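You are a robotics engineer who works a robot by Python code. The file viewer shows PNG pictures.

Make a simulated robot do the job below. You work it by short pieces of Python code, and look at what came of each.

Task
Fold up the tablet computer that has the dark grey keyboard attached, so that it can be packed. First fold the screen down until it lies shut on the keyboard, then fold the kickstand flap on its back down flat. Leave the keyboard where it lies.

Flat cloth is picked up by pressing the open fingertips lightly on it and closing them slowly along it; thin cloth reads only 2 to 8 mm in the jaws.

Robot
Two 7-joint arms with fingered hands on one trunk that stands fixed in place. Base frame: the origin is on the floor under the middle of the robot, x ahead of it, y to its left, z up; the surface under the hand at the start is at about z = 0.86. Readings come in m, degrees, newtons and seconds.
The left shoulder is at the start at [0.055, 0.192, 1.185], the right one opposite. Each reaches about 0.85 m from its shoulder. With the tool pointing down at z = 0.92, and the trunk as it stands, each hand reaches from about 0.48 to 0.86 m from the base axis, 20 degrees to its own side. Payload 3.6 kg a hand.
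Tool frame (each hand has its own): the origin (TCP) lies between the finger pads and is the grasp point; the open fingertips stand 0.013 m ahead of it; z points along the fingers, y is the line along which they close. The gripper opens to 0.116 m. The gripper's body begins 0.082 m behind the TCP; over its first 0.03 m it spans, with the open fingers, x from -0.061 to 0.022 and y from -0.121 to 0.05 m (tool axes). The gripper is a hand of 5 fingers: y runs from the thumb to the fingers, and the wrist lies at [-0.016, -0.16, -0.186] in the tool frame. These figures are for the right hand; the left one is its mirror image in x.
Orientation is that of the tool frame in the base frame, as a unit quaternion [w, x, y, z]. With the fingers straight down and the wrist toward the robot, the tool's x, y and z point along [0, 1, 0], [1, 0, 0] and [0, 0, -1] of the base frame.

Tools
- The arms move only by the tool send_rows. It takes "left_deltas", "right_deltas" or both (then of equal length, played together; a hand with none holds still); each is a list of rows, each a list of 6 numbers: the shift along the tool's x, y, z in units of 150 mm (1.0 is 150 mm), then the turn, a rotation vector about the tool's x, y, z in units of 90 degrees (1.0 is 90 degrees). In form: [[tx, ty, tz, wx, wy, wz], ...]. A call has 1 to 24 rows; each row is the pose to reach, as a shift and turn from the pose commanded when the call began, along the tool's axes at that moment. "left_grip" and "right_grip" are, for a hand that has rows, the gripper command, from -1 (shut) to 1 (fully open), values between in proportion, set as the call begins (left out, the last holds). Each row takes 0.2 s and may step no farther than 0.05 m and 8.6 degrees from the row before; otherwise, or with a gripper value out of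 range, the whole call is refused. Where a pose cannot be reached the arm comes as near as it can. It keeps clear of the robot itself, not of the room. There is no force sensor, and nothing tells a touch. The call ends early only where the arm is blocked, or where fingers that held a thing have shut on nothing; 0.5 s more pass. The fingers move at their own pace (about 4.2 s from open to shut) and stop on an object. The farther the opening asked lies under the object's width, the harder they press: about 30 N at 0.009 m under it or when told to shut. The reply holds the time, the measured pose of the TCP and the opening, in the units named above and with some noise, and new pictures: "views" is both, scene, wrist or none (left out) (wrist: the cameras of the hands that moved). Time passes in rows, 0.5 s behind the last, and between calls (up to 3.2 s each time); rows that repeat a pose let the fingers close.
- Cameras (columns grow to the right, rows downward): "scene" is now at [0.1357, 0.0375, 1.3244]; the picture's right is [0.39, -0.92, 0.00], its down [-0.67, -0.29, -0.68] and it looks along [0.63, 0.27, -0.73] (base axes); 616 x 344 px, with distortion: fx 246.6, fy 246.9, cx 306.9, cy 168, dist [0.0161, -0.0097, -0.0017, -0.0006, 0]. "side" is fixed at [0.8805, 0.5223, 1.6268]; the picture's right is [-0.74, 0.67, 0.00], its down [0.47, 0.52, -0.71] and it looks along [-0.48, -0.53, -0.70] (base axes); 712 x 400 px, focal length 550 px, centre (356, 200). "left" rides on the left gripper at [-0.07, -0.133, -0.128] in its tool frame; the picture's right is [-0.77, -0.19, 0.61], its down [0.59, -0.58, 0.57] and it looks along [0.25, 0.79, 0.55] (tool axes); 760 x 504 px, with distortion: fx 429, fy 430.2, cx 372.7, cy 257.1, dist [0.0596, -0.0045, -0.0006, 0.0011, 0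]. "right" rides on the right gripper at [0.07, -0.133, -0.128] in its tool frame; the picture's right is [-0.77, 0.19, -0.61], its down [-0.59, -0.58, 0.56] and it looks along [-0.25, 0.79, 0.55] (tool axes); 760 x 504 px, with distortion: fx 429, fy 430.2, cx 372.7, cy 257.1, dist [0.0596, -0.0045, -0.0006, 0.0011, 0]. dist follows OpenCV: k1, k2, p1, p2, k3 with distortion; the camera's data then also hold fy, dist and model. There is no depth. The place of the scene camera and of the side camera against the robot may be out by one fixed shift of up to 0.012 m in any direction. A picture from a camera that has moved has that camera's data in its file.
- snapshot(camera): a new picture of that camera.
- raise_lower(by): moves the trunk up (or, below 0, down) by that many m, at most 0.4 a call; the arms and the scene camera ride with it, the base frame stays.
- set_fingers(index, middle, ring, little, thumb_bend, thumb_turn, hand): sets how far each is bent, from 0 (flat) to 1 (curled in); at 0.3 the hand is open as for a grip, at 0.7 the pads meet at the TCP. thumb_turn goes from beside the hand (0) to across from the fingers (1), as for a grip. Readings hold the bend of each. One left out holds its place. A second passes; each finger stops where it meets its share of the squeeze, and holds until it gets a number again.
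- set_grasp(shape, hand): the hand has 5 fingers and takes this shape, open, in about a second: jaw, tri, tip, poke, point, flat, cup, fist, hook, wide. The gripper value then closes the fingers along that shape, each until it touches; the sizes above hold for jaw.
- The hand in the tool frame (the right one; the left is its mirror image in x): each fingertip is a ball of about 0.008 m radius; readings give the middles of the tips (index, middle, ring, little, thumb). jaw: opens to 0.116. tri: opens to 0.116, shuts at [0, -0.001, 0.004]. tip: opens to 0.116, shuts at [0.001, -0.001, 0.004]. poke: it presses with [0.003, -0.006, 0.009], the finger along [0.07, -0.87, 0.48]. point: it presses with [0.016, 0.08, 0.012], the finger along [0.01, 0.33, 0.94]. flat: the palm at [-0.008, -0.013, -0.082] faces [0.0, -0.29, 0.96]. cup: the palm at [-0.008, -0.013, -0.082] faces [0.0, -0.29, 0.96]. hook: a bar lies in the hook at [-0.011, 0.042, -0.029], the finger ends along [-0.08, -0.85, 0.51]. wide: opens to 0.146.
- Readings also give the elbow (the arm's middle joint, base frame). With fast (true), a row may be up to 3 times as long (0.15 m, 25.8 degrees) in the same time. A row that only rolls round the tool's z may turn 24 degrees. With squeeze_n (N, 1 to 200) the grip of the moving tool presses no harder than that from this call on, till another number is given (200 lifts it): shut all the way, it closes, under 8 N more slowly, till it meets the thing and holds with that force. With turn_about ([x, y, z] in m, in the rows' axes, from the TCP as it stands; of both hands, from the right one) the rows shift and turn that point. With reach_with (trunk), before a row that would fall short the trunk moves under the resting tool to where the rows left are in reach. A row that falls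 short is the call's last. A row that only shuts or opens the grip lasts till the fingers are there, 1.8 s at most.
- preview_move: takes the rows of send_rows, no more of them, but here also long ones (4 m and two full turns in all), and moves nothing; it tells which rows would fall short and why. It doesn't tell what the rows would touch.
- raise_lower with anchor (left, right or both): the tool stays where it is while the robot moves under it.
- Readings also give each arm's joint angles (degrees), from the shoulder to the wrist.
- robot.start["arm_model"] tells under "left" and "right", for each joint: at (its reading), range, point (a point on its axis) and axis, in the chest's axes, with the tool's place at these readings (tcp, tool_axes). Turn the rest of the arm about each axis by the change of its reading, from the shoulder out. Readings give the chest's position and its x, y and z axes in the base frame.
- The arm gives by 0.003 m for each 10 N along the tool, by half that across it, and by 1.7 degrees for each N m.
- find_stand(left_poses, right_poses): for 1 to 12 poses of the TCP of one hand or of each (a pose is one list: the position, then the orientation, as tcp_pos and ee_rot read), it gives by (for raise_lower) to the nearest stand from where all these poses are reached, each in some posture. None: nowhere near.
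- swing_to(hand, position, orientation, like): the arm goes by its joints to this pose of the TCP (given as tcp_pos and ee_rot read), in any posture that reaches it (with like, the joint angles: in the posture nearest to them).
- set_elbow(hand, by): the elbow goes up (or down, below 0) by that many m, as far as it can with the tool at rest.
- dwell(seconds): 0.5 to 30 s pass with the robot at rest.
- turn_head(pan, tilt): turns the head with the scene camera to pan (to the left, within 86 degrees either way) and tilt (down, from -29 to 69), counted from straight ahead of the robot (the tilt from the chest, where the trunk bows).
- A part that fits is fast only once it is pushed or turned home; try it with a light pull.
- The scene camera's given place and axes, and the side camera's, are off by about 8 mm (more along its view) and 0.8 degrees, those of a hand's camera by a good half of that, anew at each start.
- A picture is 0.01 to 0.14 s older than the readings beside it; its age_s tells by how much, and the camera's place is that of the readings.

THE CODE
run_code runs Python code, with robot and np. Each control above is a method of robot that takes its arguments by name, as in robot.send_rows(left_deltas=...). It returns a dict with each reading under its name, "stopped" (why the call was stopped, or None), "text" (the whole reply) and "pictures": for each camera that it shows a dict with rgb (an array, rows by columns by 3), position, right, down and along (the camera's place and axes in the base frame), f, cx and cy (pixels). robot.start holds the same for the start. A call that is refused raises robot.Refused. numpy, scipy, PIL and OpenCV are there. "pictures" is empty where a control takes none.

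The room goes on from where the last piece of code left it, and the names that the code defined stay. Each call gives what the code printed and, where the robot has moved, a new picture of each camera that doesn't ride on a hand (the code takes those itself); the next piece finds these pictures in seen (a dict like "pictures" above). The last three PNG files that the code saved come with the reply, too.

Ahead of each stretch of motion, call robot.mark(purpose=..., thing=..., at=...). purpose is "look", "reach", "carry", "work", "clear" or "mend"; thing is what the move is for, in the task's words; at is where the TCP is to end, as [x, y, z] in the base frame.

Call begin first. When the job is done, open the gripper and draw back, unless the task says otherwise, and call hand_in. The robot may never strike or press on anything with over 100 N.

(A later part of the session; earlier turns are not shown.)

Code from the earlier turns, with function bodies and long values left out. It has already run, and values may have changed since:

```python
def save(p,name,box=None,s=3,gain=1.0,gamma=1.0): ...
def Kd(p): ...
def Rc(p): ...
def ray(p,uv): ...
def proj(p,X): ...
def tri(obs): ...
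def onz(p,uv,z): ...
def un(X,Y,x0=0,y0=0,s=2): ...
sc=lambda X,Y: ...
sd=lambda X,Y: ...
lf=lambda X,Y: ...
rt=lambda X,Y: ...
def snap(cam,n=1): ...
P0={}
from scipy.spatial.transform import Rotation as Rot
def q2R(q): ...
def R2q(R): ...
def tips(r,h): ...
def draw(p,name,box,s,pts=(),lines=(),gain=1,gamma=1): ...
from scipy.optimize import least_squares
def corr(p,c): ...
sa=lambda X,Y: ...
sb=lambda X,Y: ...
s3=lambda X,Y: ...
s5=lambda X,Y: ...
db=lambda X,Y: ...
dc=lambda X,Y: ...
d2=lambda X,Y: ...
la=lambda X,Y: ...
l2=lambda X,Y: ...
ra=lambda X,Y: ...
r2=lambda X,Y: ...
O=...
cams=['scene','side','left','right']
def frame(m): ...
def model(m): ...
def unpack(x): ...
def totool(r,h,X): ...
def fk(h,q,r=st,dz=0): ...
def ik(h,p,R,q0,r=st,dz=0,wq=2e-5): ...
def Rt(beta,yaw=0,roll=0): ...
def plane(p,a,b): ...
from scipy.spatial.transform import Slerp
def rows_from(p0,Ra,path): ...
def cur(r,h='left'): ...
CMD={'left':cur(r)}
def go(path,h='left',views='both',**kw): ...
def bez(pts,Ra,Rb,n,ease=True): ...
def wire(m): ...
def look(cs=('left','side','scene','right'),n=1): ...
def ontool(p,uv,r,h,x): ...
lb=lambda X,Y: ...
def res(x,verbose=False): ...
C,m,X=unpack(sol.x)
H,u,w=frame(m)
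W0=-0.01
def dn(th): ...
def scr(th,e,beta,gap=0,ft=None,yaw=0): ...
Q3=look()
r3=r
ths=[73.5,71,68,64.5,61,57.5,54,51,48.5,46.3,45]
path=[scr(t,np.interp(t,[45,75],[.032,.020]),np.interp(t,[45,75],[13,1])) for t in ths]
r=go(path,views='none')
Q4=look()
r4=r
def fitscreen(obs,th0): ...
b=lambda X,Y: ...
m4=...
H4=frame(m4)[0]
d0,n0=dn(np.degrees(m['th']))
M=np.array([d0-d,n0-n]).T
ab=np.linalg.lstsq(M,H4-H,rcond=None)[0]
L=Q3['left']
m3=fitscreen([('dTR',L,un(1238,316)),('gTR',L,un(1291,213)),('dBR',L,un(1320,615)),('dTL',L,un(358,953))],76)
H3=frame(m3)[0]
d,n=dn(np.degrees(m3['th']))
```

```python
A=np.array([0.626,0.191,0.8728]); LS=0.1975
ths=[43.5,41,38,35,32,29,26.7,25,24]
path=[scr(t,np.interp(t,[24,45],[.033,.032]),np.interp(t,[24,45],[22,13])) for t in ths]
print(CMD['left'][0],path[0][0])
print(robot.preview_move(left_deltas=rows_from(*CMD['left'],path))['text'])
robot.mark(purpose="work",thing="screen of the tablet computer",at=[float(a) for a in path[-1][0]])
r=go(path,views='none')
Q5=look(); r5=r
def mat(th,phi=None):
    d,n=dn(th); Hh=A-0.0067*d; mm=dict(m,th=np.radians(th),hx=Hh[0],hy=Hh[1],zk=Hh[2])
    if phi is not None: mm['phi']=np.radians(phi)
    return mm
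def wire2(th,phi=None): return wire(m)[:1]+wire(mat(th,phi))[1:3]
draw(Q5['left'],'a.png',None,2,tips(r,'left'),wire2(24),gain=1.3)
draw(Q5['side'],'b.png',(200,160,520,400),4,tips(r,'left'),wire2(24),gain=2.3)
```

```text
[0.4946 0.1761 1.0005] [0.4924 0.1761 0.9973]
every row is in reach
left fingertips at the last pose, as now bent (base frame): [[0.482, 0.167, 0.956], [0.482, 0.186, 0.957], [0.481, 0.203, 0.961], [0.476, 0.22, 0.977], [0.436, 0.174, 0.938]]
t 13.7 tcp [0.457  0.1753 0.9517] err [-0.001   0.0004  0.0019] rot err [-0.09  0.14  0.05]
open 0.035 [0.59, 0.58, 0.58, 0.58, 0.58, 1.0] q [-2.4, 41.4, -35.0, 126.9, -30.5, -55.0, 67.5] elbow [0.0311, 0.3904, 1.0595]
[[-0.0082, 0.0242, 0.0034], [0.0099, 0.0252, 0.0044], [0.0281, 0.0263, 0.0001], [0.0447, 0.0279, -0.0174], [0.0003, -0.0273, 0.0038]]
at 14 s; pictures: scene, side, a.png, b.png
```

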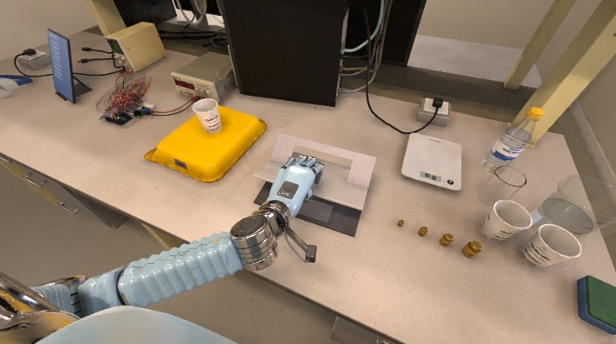

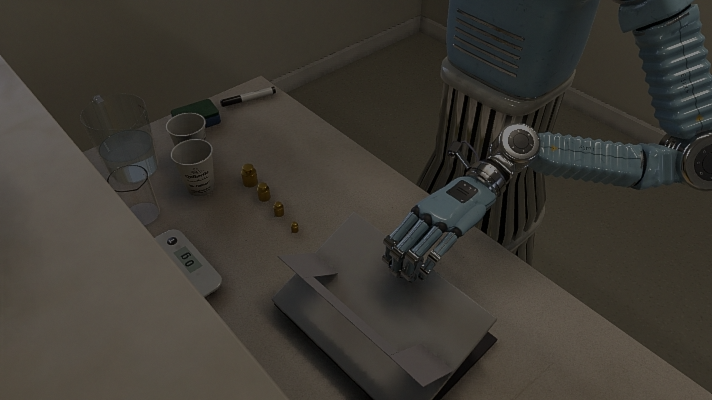

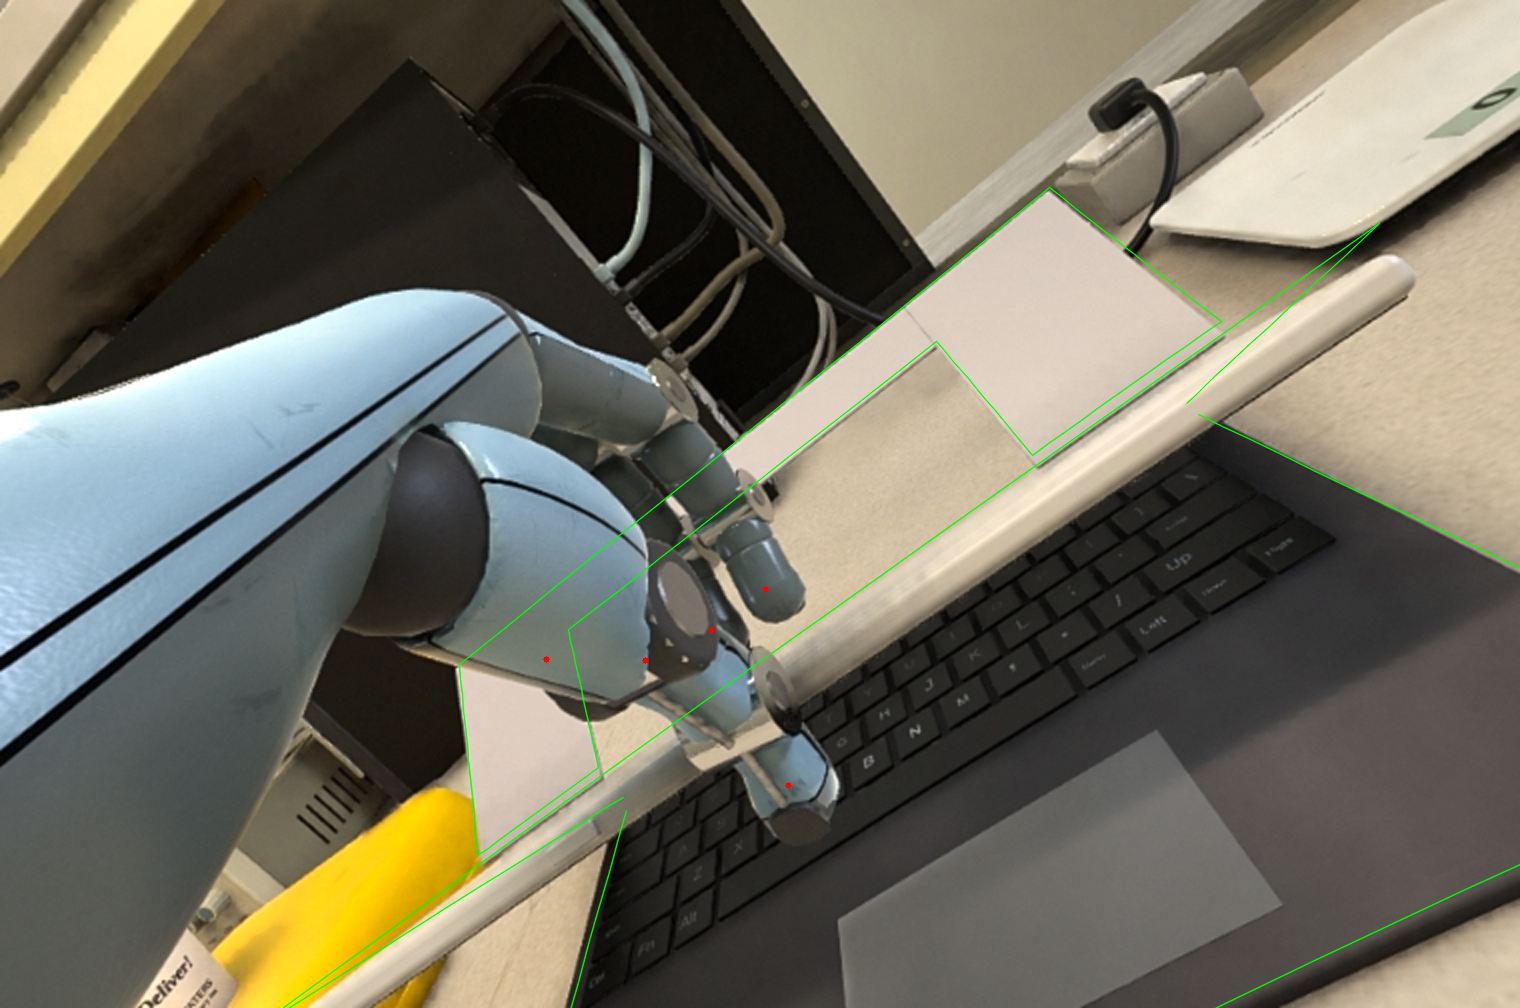

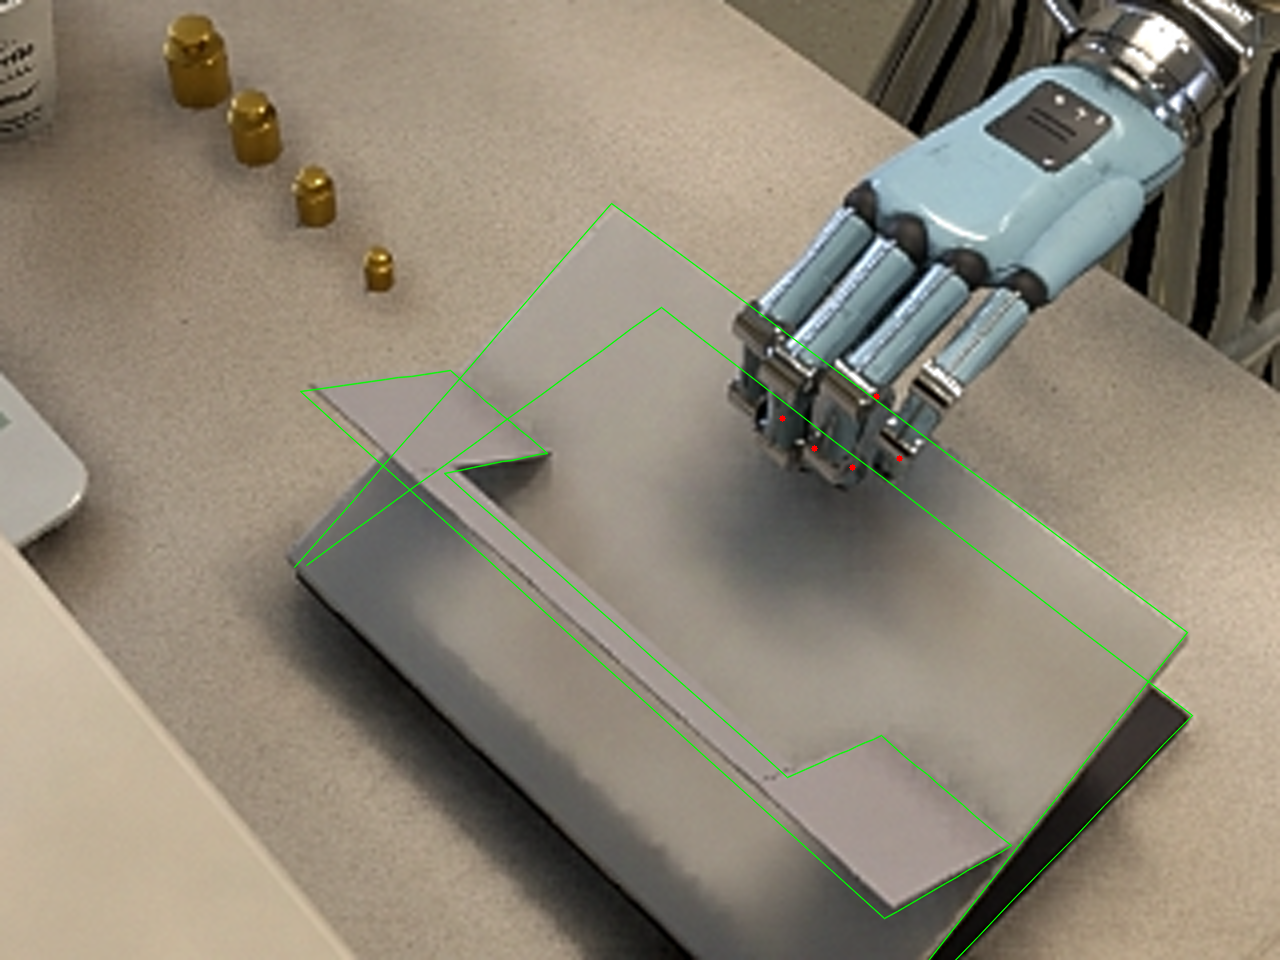

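```python
draw(Q5['left'],'a.png',(300,260,470,440),6,gain=1.2)
draw(Q5['left'],'b.png',(440,80,730,260),5,gamma=1.0)
L=Q5['left']
def f(x):
    X=model(mat(x[0],x[1])); 
    return np.concatenate([proj(L,X[k])[0]-un(*a) for k,a in [('sTR',(1406,266)),('ksER',(1049,190)),('ksIR',(937,346)),('ksHRi',(1037,466)),('ksHR',(1226,333))]])
s=least_squares(f,[23,57]); print(s.x,s.fun.round(1)); th5=s.x[0]
d,n=dn(th5)
for t in tips(r5,'left'): print('along',round((t-A)@d-LS,4),'normal',round((t-A)@n,4),'w',round((t-A)@w,4),t)
print('edge in tool',totool(r5,'left',A+LS*d+W0*w))
```

```text
[21.8093 57.3229] [ 3.2 -3.9  1.9 -1.   1.4 -0.7  1.6 -0.5  2.2 -0.8]
along -0.0307 normal 0.0246 w -0.0177 [0.481  0.168  0.9576]
along -0.0321 normal 0.0245 w 0.0004 [0.4816 0.1861 0.957 ]
along -0.0299 normal 0.0283 w 0.0186 [0.4804 0.2043 0.9614]
along -0.019 normal 0.0421 w 0.0352 [0.4747 0.2207 0.9782]
along 0.0063 normal -0.0113 w -0.0093 [0.4331 0.1747 0.938 ]
edge in tool [-0.0004 -0.015  -0.    ]
at 14 s; pictures: a.png, b.png
```

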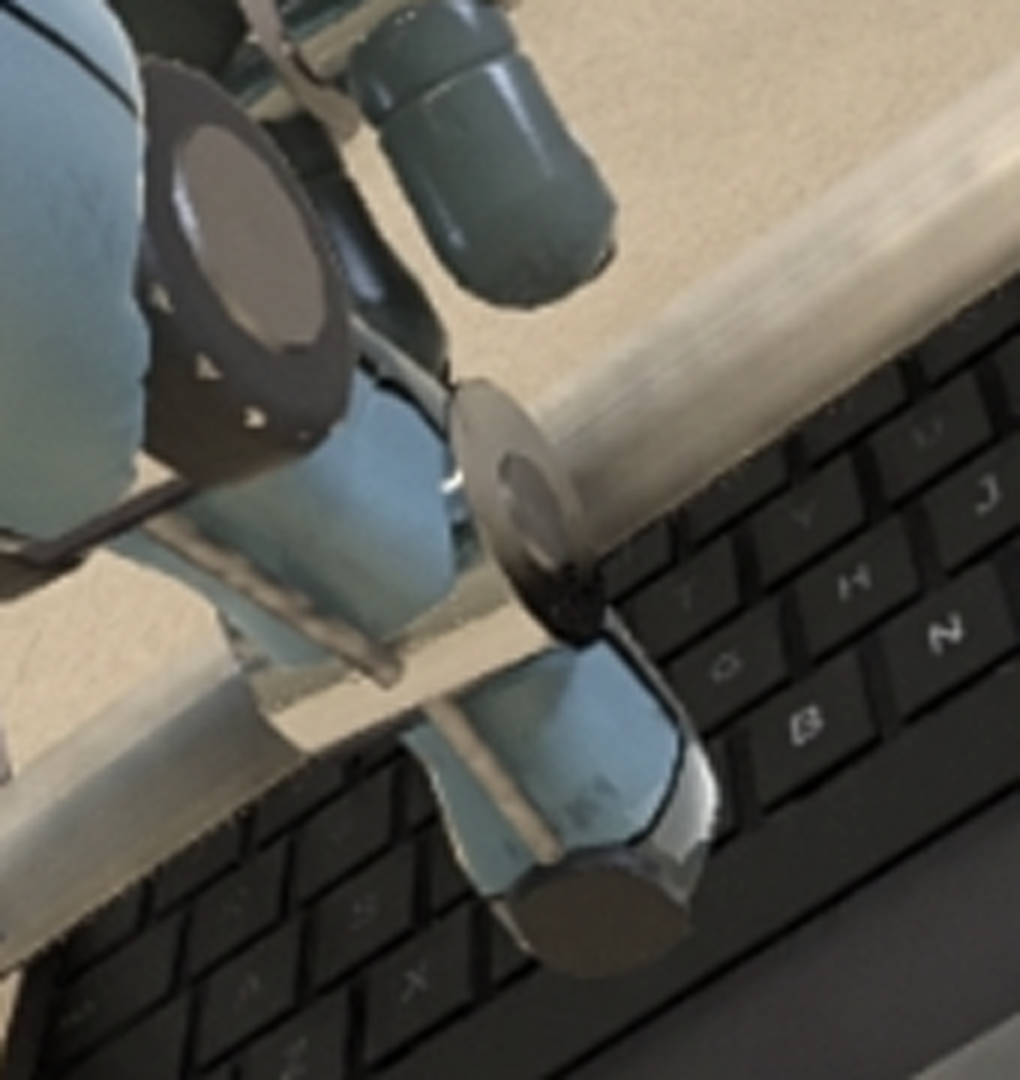

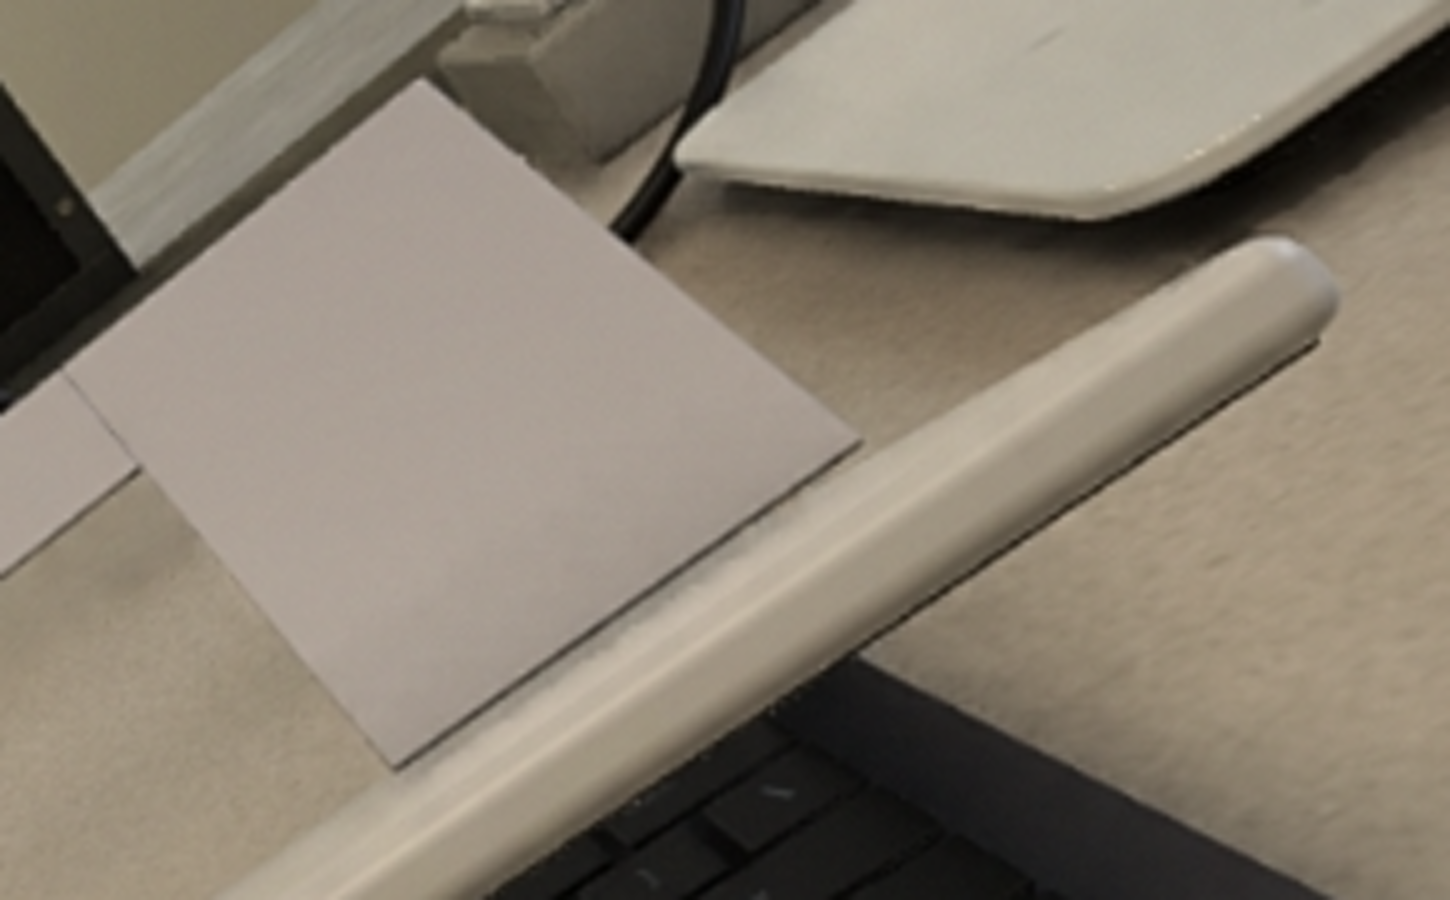

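```python
L=Q5['left']
for k,a in [('padFR',(1282,905))]: print(k,proj(L,X[k])[0],un(*a))
Q0={c:corr(P0[c],C[c]) for c in cams}
print('padFR',tri([(L,un(1282,905))]+[(Q0[c],uv) for c,uv in O['padFR']]))
print('padBR',tri([(L,un(1157,730)),(Q4['left'],un(1305,917)),(Q0['scene'],sb(122,958)[1])]))
print('Right key',tri([(L,un(1337,540)),(Q4['left'],un(1478,704)),(Q0['scene'],sb(385,945)[1])]))
a=onz(L,un(1157,730),.8661);b_=onz(L,un(838,918),.8661);print('pad width',np.linalg.norm(a-b_),a,b_)
def about(pose,dth,inward=0,th=None,extra=0,edge=np.array([0,-.016,.001])):
    p,R=pose; Rr=Rot.from_rotvec(w*np.radians(dth)).as_matrix()
    p2=A+Rr@(p-A); R2=Rr@R
    if inward: p2=p2-inward*dn(th)[0]
    if extra:
        E=p2+R2@edge; R2=Rot.from_rotvec(w*np.radians(extra)).as_matrix()@R2; p2=E-R2@edge
    return p2,R2
th5=21.5
ths=[21,20,18.5,16.8,15,13.2,11.5,10,8.8,8]
path=[about(CMD['left'],t-th5,np.interp(t,[8,15,21.5],[.0015,.001,0]),t) for t in ths]
q=np.array(r5['left_joint angles'])
for p,R in path+[about(CMD['left'],4.5-th5)]:
    q,e=ik('left',p,R,q,r5); pts=fk('left',q,r5)[2]; print(p,'thumb',p+R@[0,-.027,.004],q.round(0),'wrist',pts[5].round(3),'elbow',pts[3].round(2),'cam',(p+R@[-.07,-.133,-.128]).round(3))
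print(robot.preview_move(left_deltas=rows_from(*CMD['left'],path+[about(CMD['left'],4.5-th5),about(CMD['left'],4.5-th5,-.015,0)]))['text'])
```

```text
padFR [643.5239 449.6257] (640.75, 452.25)
padFR (array([0.4301, 0.114 , 0.8658]), [0.0011, 0.0011, 0.0002])
padBR (array([0.483 , 0.1161, 0.8682]), [0.0006, 0.0004, 0.0007])
Right key (array([0.5135, 0.0538, 0.8677]), [0.0007, 0.0004, 0.0005])
pad width 0.10051382264424201 [0.4861 0.1169 0.8661] [0.4833 0.2173 0.8661]
[0.4574 0.1749 0.9483] thumb [0.434  0.174  0.9342] [ -3.  41. -35. 126. -32. -54.  68.] wrist [0.238 0.183 1.059] elbow [0.03 0.38 1.06] cam [0.288 0.099 1.016]
[0.4562 0.1748 0.9453] thumb [0.4331 0.174  0.9308] [ -4.  40. -35. 125. -34. -53.  69.] wrist [0.235 0.183 1.052] elbow [0.02 0.38 1.06] cam [0.286 0.099 1.01 ]
[0.4546 0.1748 0.9407] thumb [0.4318 0.1739 0.9257] [ -5.  39. -35. 124. -38. -50.  71.] wrist [0.23  0.183 1.042] elbow [0.02 0.38 1.05] cam [0.283 0.098 1.001]
[0.4529 0.1747 0.9355] thumb [0.4306 0.1739 0.9198] [ -7.  38. -35. 122. -43. -48.  74.] wrist [0.226 0.183 1.03 ] elbow [0.01 0.37 1.05] cam [0.279 0.098 0.99 ]
[0.4513 0.1746 0.9299] thumb [0.4295 0.1739 0.9135] [ -8.  37. -35. 120. -48. -45.  77.] wrist [0.221 0.182 1.017] elbow [-0.    0.37  1.05] cam [0.276 0.098 0.979]
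[0.4497 0.1746 0.9244] thumb [0.4284 0.1738 0.9073] [ -9.  35. -35. 118. -54. -43.  81.] wrist [0.217 0.182 1.004] elbow [-0.01  0.36  1.04] cam [0.273 0.098 0.968]
[0.4484 0.1745 0.9191] thumb [0.4276 0.1738 0.9014] [-10.  34. -34. 116. -60. -41.  85.] wrist [0.213 0.182 0.992] elbow [-0.01  0.35  1.04] cam [0.27  0.098 0.957]
[0.4473 0.1745 0.9144] thumb [0.4271 0.1738 0.8962] [-11.  33. -34. 114. -65. -40.  89.] wrist [0.211 0.182 0.981] elbow [-0.02  0.35  1.04] cam [0.268 0.098 0.948]
[0.4466 0.1745 0.9106] thumb [0.4267 0.1738 0.892 ] [-12.  33. -34. 113. -69. -39.  93.] wrist [0.208 0.182 0.973] elbow [-0.02  0.35  1.04] cam [0.267 0.098 0.94 ]
[0.4461 0.1745 0.9081] thumb [0.4265 0.1737 0.8892] [-12.  32. -34. 112. -72. -39.  96.] wrist [0.207 0.182 0.967] elbow [-0.02  0.34  1.04] cam [0.266 0.098 0.935]
[0.4428 0.1743 0.8971] thumb [0.4244 0.1737 0.877 ] [-11.  32. -37. 107. -84. -41. 107.] wrist [0.201 0.182 0.941] elbow [-0.02  0.34  1.04] cam [0.262 0.098 0.913]
every row is in reach
left fingertips at the last pose, as now bent (base frame): [[0.449, 0.166, 0.911], [0.449, 0.185, 0.911], [0.447, 0.202, 0.915], [0.437, 0.218, 0.929], [0.409, 0.173, 0.878]]
at 14 s; pictures: scene, side
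```

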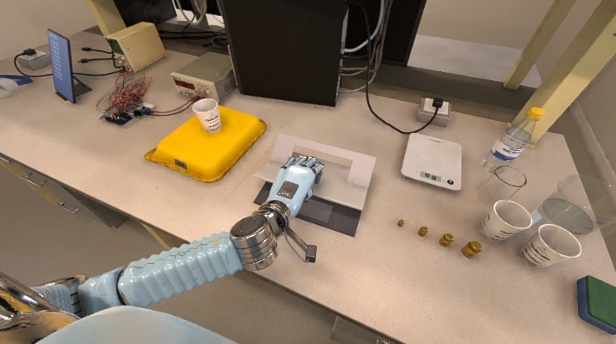

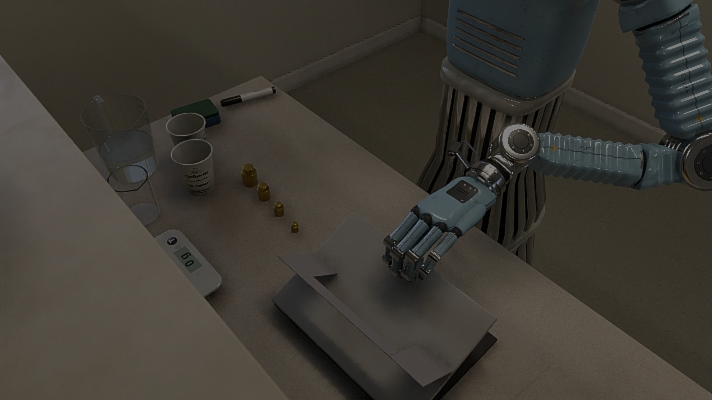

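```python
pose5=CMD['left']
robot.mark(purpose="work",thing="screen of the tablet computer",at=[float(a) for a in path[-1][0]])
r=go(path,views='none')
Q6=look(); r6=r
print(tips(r,'left'))
draw(Q6['left'],'a.png',None,2,tips(r,'left'),wire2(8),gain=1.2)
draw(Q6['side'],'b.png',(250,140,600,400),4,tips(r,'left'),wire2(8),gain=2.3)
```

```text
t 16.0 tcp [0.4466 0.174  0.909 ] err [ 0.0005 -0.0005  0.0009] rot err [ 0.02  0.27 -0.03]
open 0.0342 [0.59, 0.58, 0.58, 0.58, 0.58, 1.0] q [-12.5, 31.5, -33.7, 112.4, -71.4, -37.9, 93.7] elbow [-0.0248, 0.3389, 1.0357]
[[-0.0082, 0.0242, 0.0034], [0.0099, 0.0252, 0.0044], [0.0281, 0.0263, 0.0001], [0.0447, 0.0279, -0.0174], [0.0001, -0.0257, 0.0037]]
[[0.4686 0.1666 0.9202]
 [0.4694 0.1847 0.9199]
 [0.4671 0.2028 0.9241]
 [0.4577 0.2191 0.9393]
 [0.4277 0.1734 0.8912]]
at 16 s; pictures: scene, side, a.png, b.png
```

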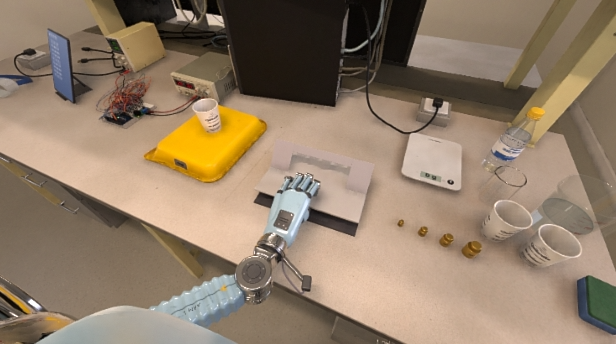

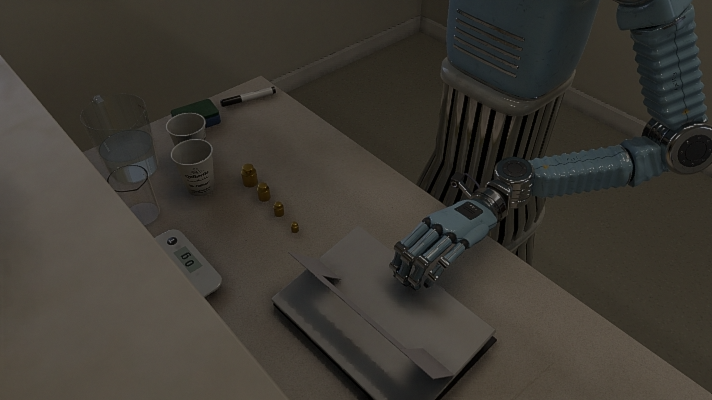

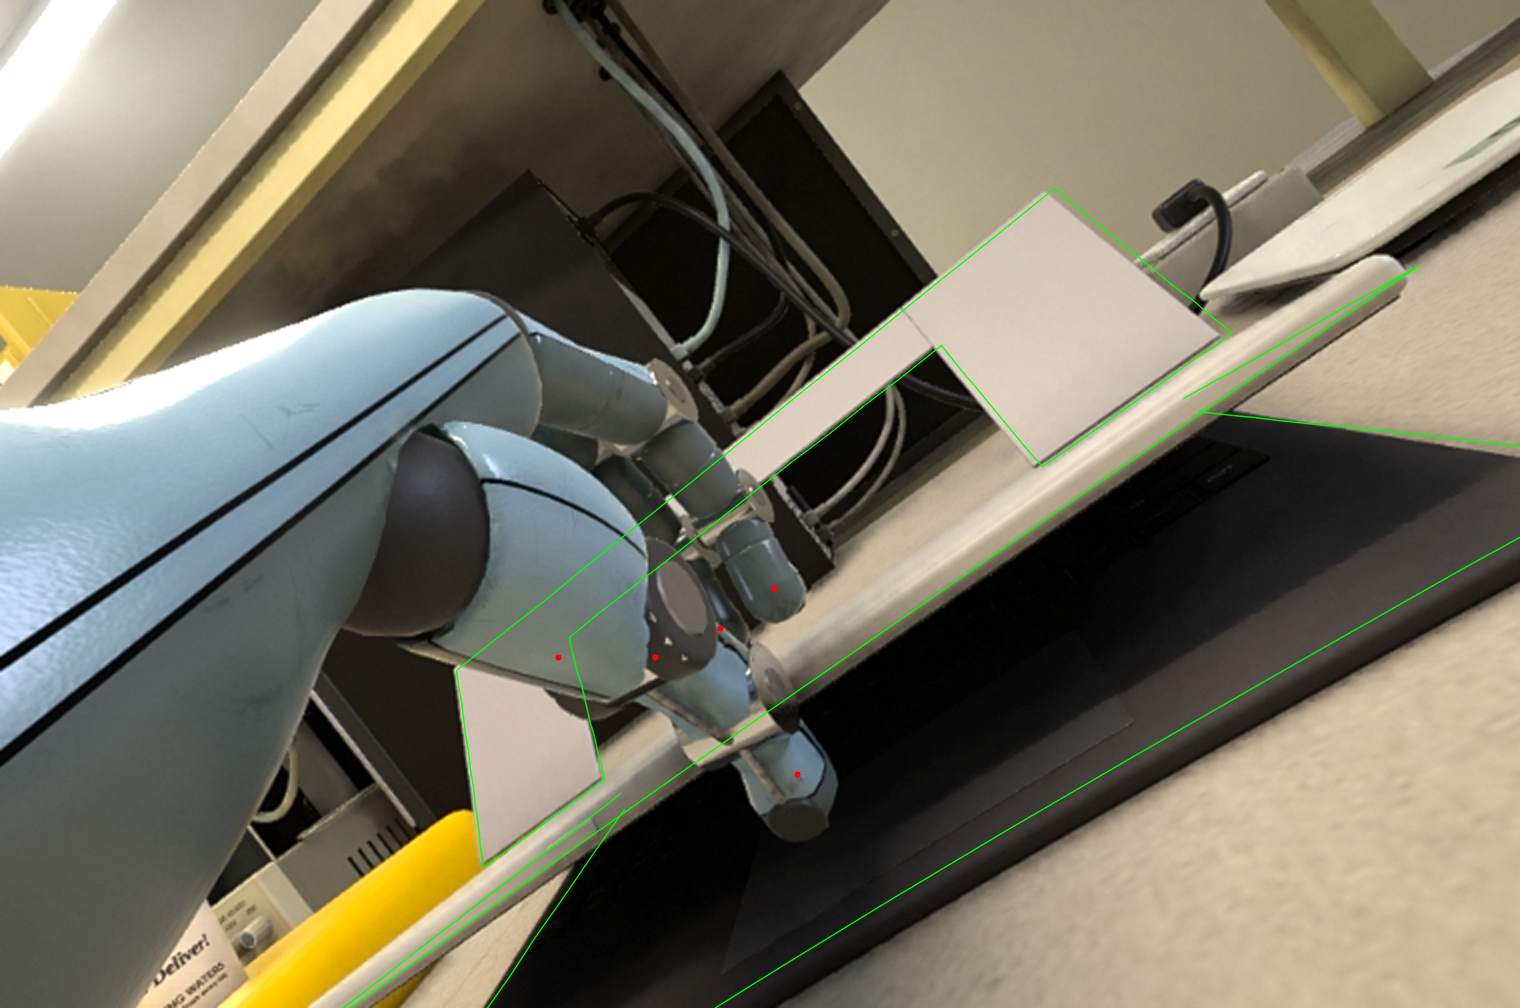

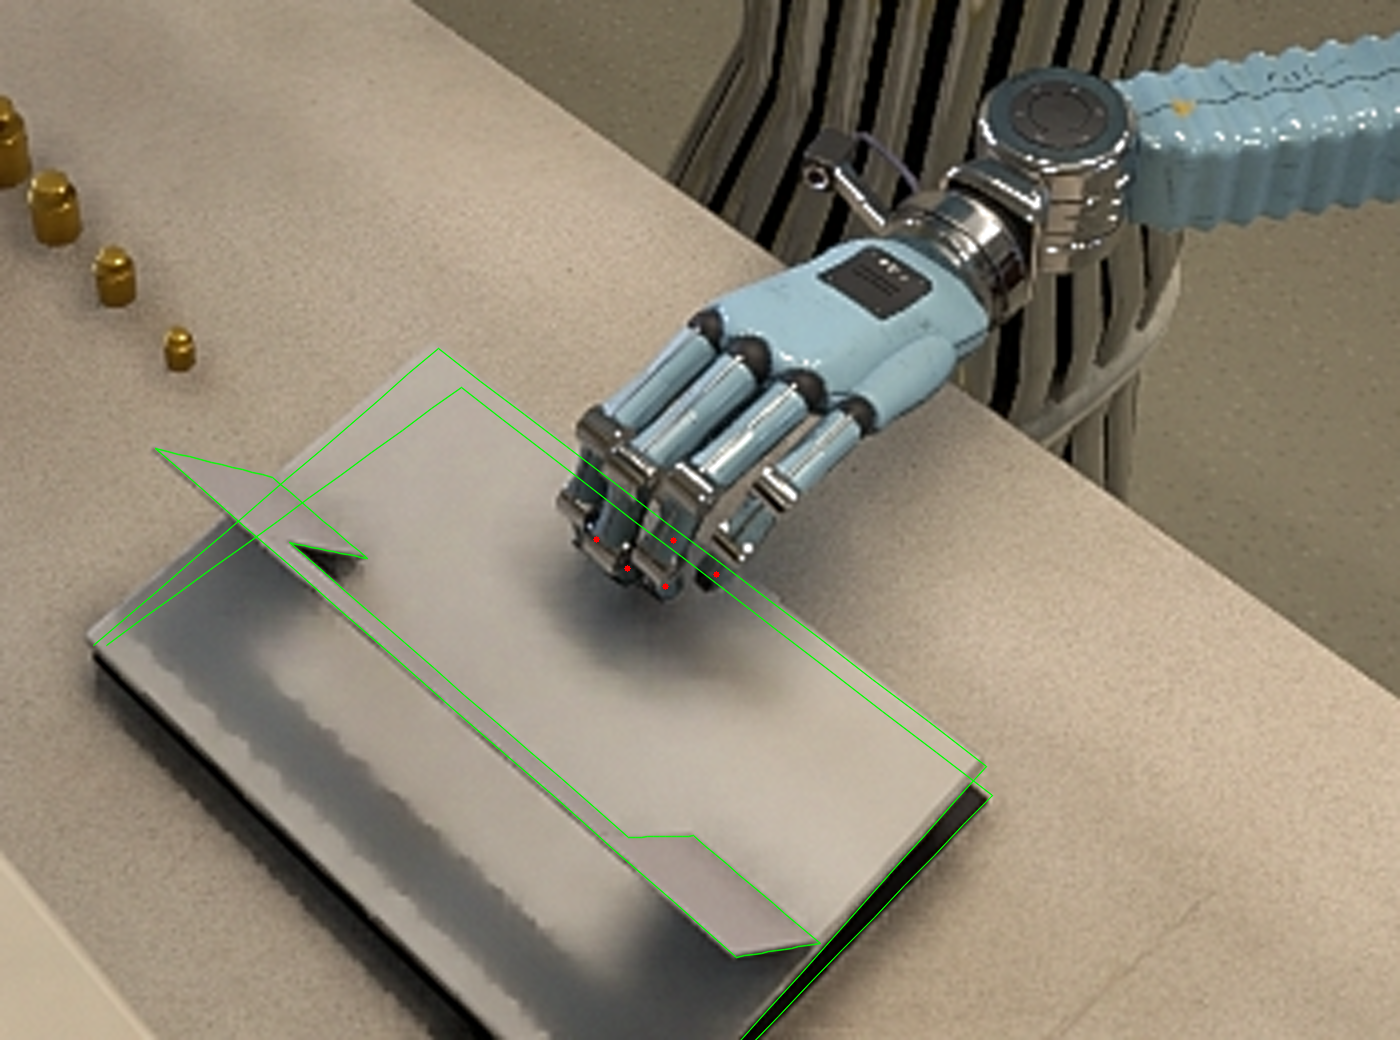

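```python
pose6=CMD['left']
path=[about(pose6,t-8) for t in [7.4,6.5,5.7,5.2]]
pe,Re=about(pose6,-3)
path+=[(pe+s*u,Re) for s in [.0007,.002,.0035,.005,.007,.009,.012]]
robot.mark(purpose="work",thing="screen of the tablet computer",at=[float(a) for a in path[-1][0]])
r=go(path,views='none')
Q7=look(); r7=r
print(tips(r,'left'))
draw(Q7['left'],'a.png',None,2,tips(r,'left'),wire2(0),gain=1.2)
draw(Q7['side'],'b.png',(250,140,600,400),4,tips(r,'left'),wire2(0),gain=2.3)
draw(Q7['left'],'c.png',(460,100,760,330),5,gamma=.6)
```

```text
t 18.6 tcp [0.4333 0.1735 0.9006] err [ 0.0007 -0.0005  0.002 ] rot err [ 0.02  0.2  -0.18]
open 0.0342 [0.59, 0.58, 0.58, 0.58, 0.58, 1.0] q [-14.5, 30.7, -34.7, 109.1, -84.1, -38.1, 104.7] elbow [-0.0412, 0.3378, 1.036]
[[-0.0082, 0.0242, 0.0034], [0.0099, 0.0252, 0.0044], [0.0281, 0.0263, 0.0001], [0.0447, 0.0279, -0.0174], [0.0001, -0.0255, 0.0029]]
[[0.4547 0.166  0.9129]
 [0.4555 0.1841 0.9128]
 [0.4531 0.2023 0.9168]
 [0.4429 0.2185 0.9316]
 [0.4151 0.173  0.8825]]
at 19 s; pictures: scene, side, a.png, b.png, c.png
```

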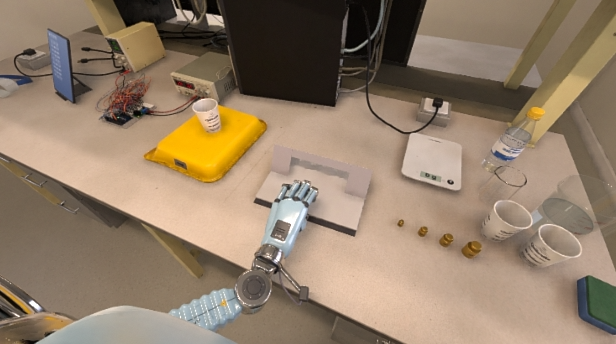

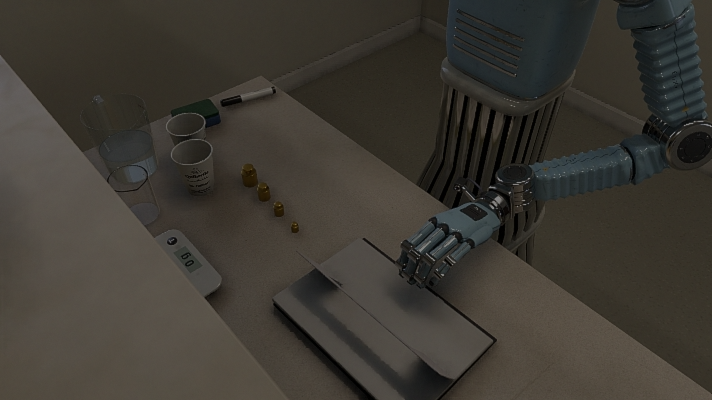

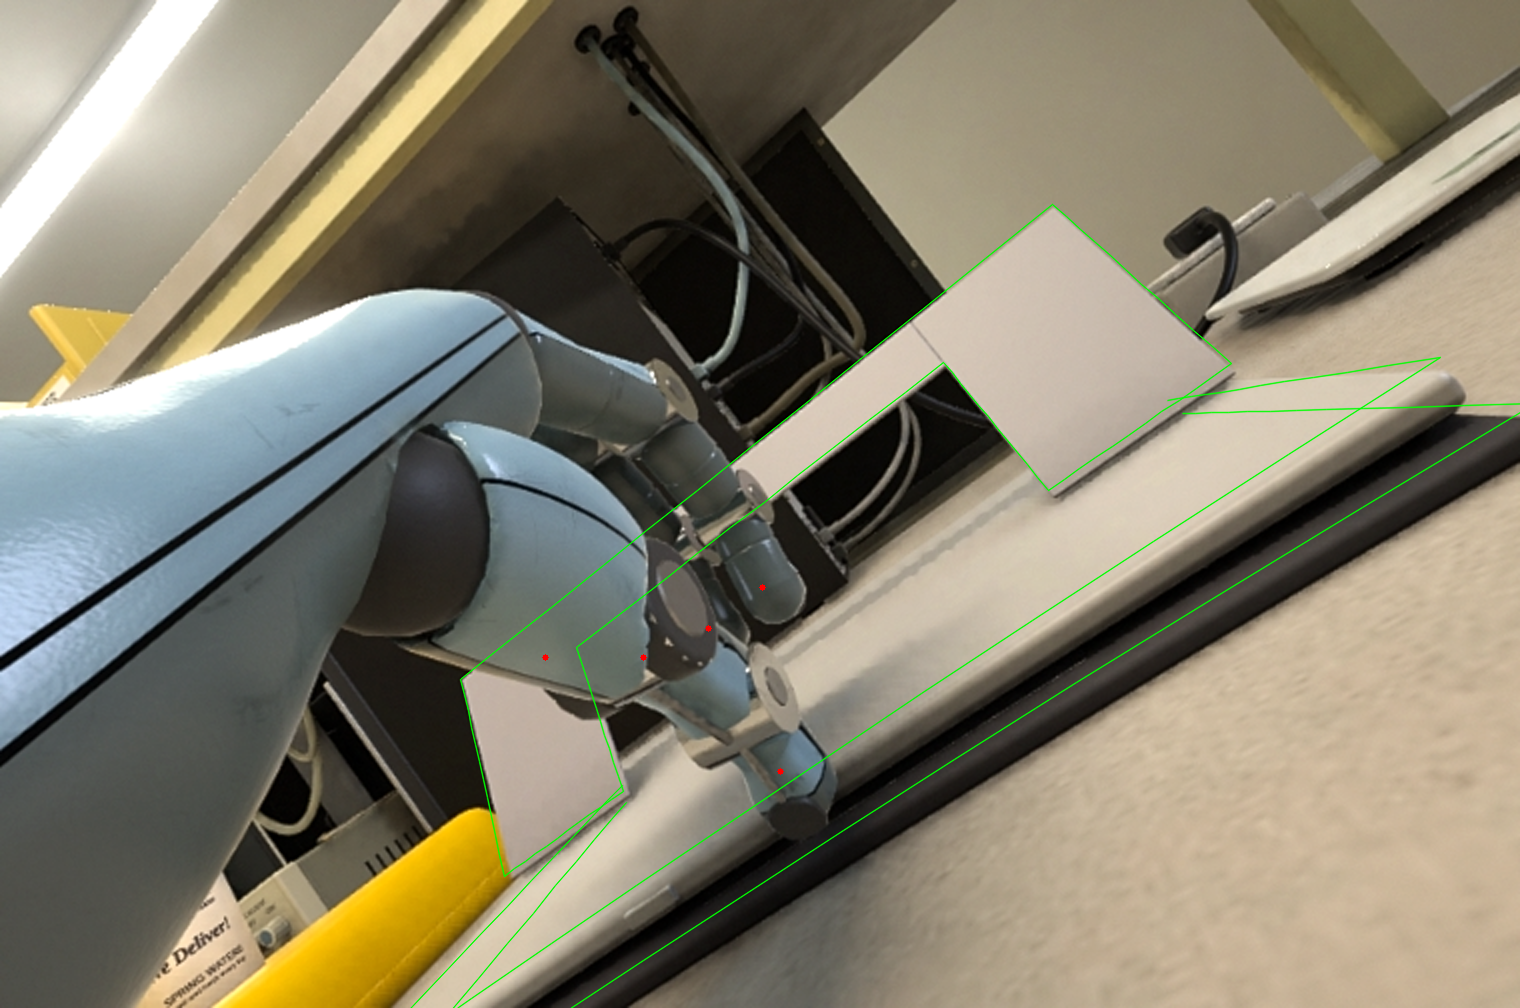

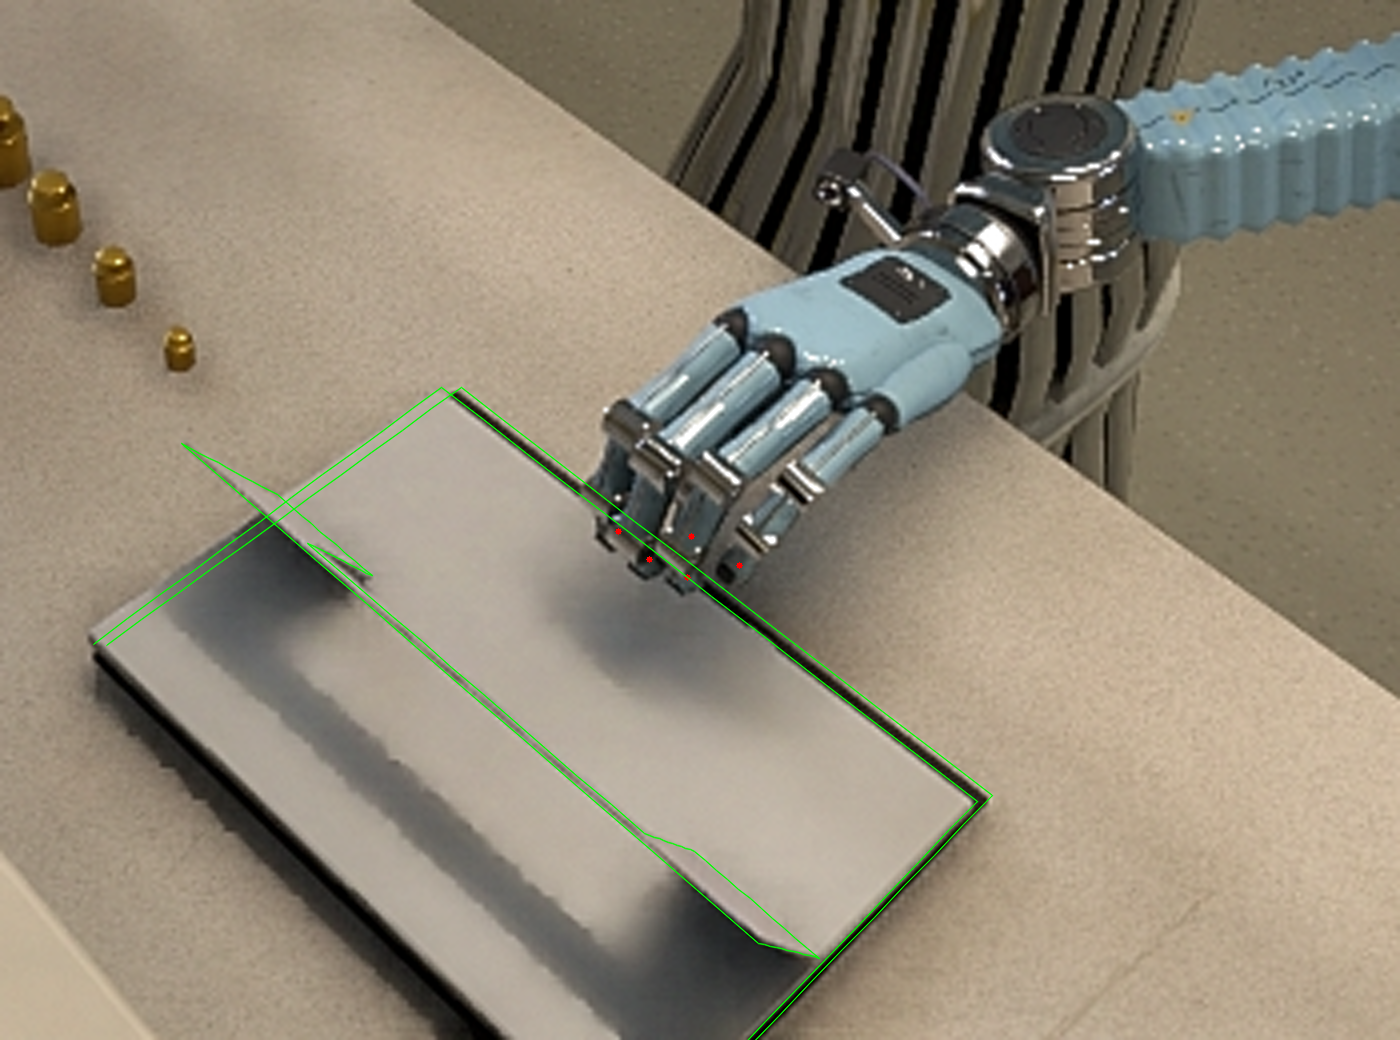

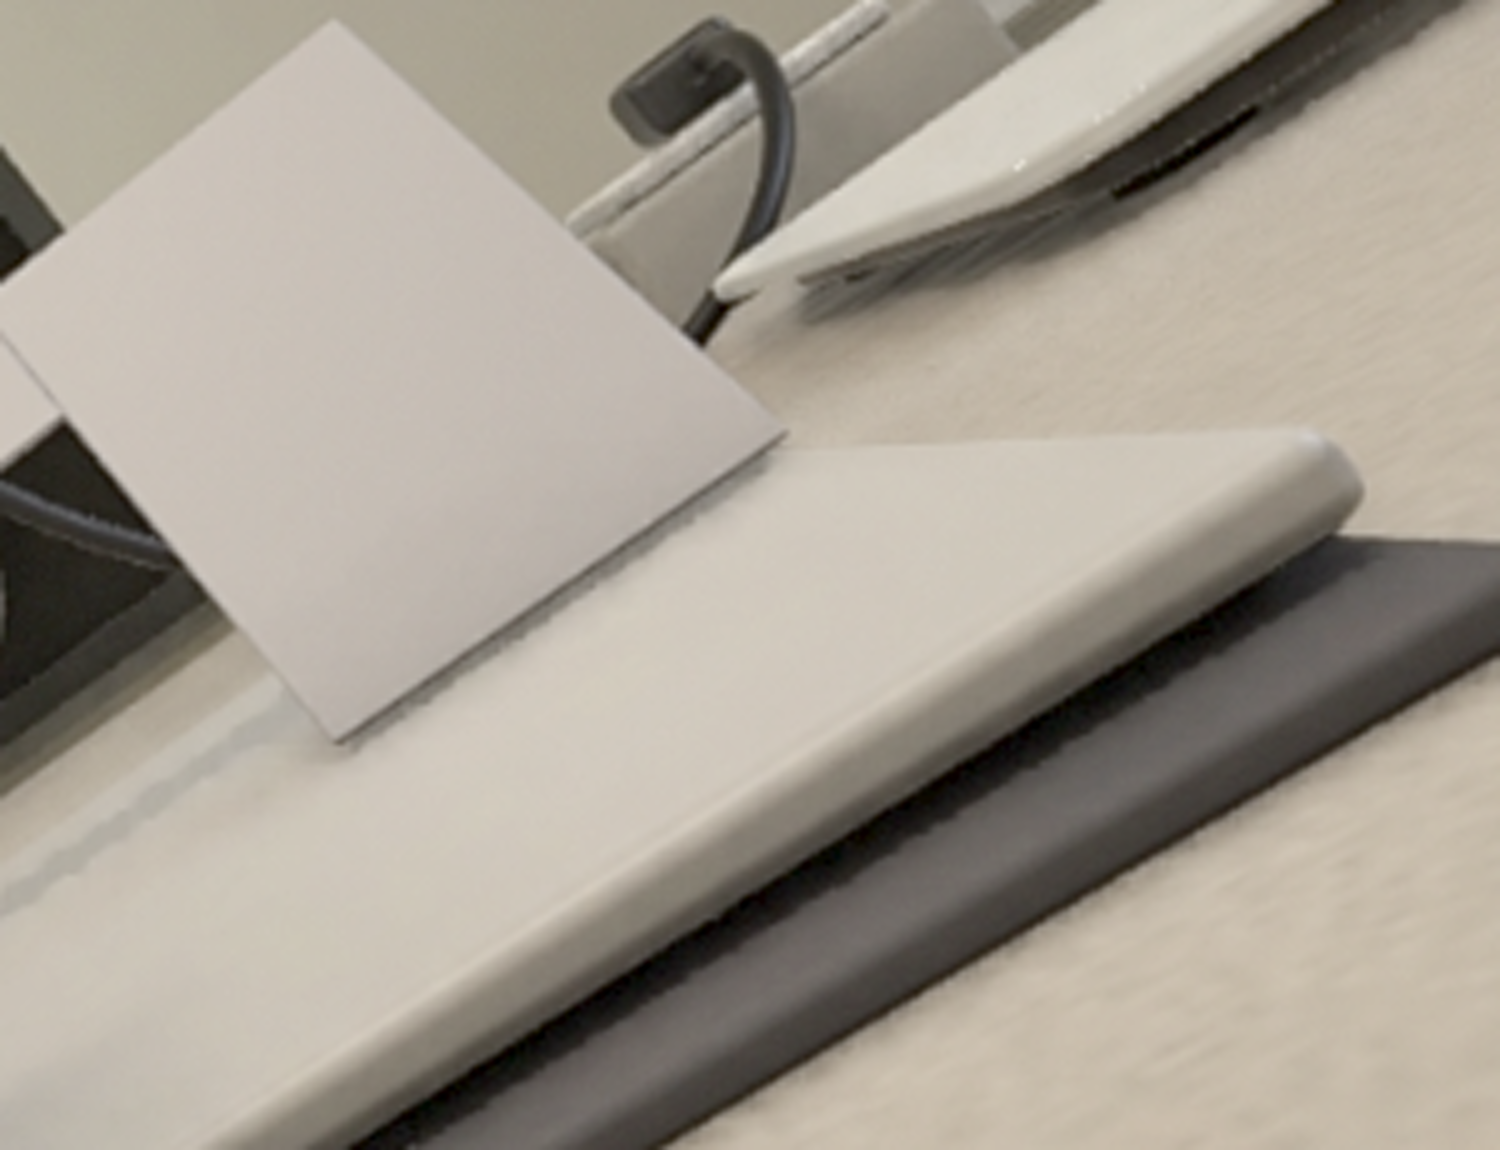

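```python
L=Q7['left']; c5=lambda X,Y:un(X,Y,460,100,5)
obs=[('sTR',c5(1345,450)),('ksER',c5(335,19)),('ksIR',c5(62,414)),('ksHRi',c5(336,741)),('ksHR',c5(788,431)),('ksEL',un(464,680)),('ksHL',un(510,879)),('ksHLi',un(628,795))]
def f(x):
    X=model(mat(x[0],x[1])); return np.concatenate([proj(L,X[k])[0]-a for k,a in obs])
s=least_squares(f,[0,57]); print(s.x,s.fun.round(1)); thc,phi0=s.x
Xc=model(mat(thc,phi0)); K=(Xc['ksHL']+Xc['ksHR'])/2; print(K)
FO=np.array([0,.066,.0054])
def flap(phi,rr,beta,gap=0):
    d,n=dn(thc); a=np.radians(phi); k=-np.cos(a)*d+np.sin(a)*n; nk=np.sin(a)*d+np.cos(a)*n
    F=K+rr*k+(.008+gap)*nk-.004*w; R=Rt(beta); return F-R@FO,R
p0,Ra=CMD['left']; pa,Rb=flap(phi0,.077,16,.012)
path=[]
for i in range(1,15):
    t=i/14; t=1-(1-t)**1.6
    path.append(((1-t)**2*p0+2*t*(1-t)*(p0+[0.0,0,.045])+t*t*pa,Slerp([0,1],Rot.from_matrix([Ra,Rb]))(t).as_matrix()))
for p,R in path[:6]+path[-1:]: print(p,'thumb',p+R@[0,-.0255,.004],p+R@[0,-.067,.004])
print(robot.preview_move(left_deltas=rows_from(p0,Ra,path+[flap(30,.074,6),flap(0,.073,-4)]))['text'])
robot.mark(purpose="reach",thing="kickstand flap",at=[float(a) for a in pa])
r=go(path,views='none',left_grip=1)
Q8=look(); r8=r
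print(tips(r,'left'))
draw(Q8['left'],'a.png',None,2,tips(r,'left'),wire2(thc,phi0),gain=1.2)
draw(Q8['side'],'b.png',(250,140,600,400),4,tips(r,'left'),gain=2.3)
```

```text
[-1.3315 56.4844] [ 0.4 -0.9  1.1 -0.1  1.1  0.4 -0.5  0.1  1.  -1.3 -1.3  1.4 -1.4  1.2
 -0.9  0.7]
[0.5258 0.1874 0.8808]
[0.4332 0.1741 0.9081] thumb [0.4149 0.1734 0.8899] [0.3814 0.1722 0.8655]
[0.4351 0.1743 0.9161] thumb [0.4161 0.1737 0.8987] [0.3815 0.1724 0.8757]
[0.4379 0.1748 0.9228] thumb [0.4182 0.1741 0.9062] [0.3828 0.1728 0.8846]
[0.4417 0.1753 0.9283] thumb [0.4214 0.1746 0.9124] [0.3851 0.1733 0.8922]
[0.4461 0.176  0.9327] thumb [0.4252 0.1752 0.9175] [0.3883 0.1739 0.8986]
[0.451  0.1767 0.9361] thumb [0.4296 0.176  0.9217] [0.3921 0.1746 0.904 ]
[0.4852 0.1819 0.9437] thumb [0.4618 0.181  0.9328] [0.4219 0.1796 0.9214]
every row is in reach
left fingertips at the last pose, as now bent (base frame): [[0.557, 0.176, 0.896], [0.557, 0.195, 0.896], [0.558, 0.212, 0.9], [0.561, 0.229, 0.917], [0.508, 0.183, 0.9]]
t 21.6 tcp [0.4869 0.1832 0.9448] err [0.0017 0.0013 0.0011] rot err [ 0.04  0.07 -0.03]
open 0.1157 [0.3, 0.3, 0.3, 0.3, 0.3, 0.97] q [4.2, 42.0, -32.6, 123.5, -16.4, -58.1, 61.1] elbow [0.0698, 0.3887, 1.063]
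[[-0.0094, 0.0661, 0.0047], [0.0094, 0.0646, 0.0049], [0.0283, 0.0669, 0.0007], [0.0441, 0.0664, -0.0202], [-0.0005, -0.0671, 0.0039]]
[[0.552  0.1761 0.9584]
 [0.55   0.1949 0.9578]
 [0.5504 0.2138 0.9625]
 [0.5436 0.2293 0.9825]
 [0.4235 0.1804 0.9226]]
at 22 s; pictures: scene, side, a.png, b.png
```

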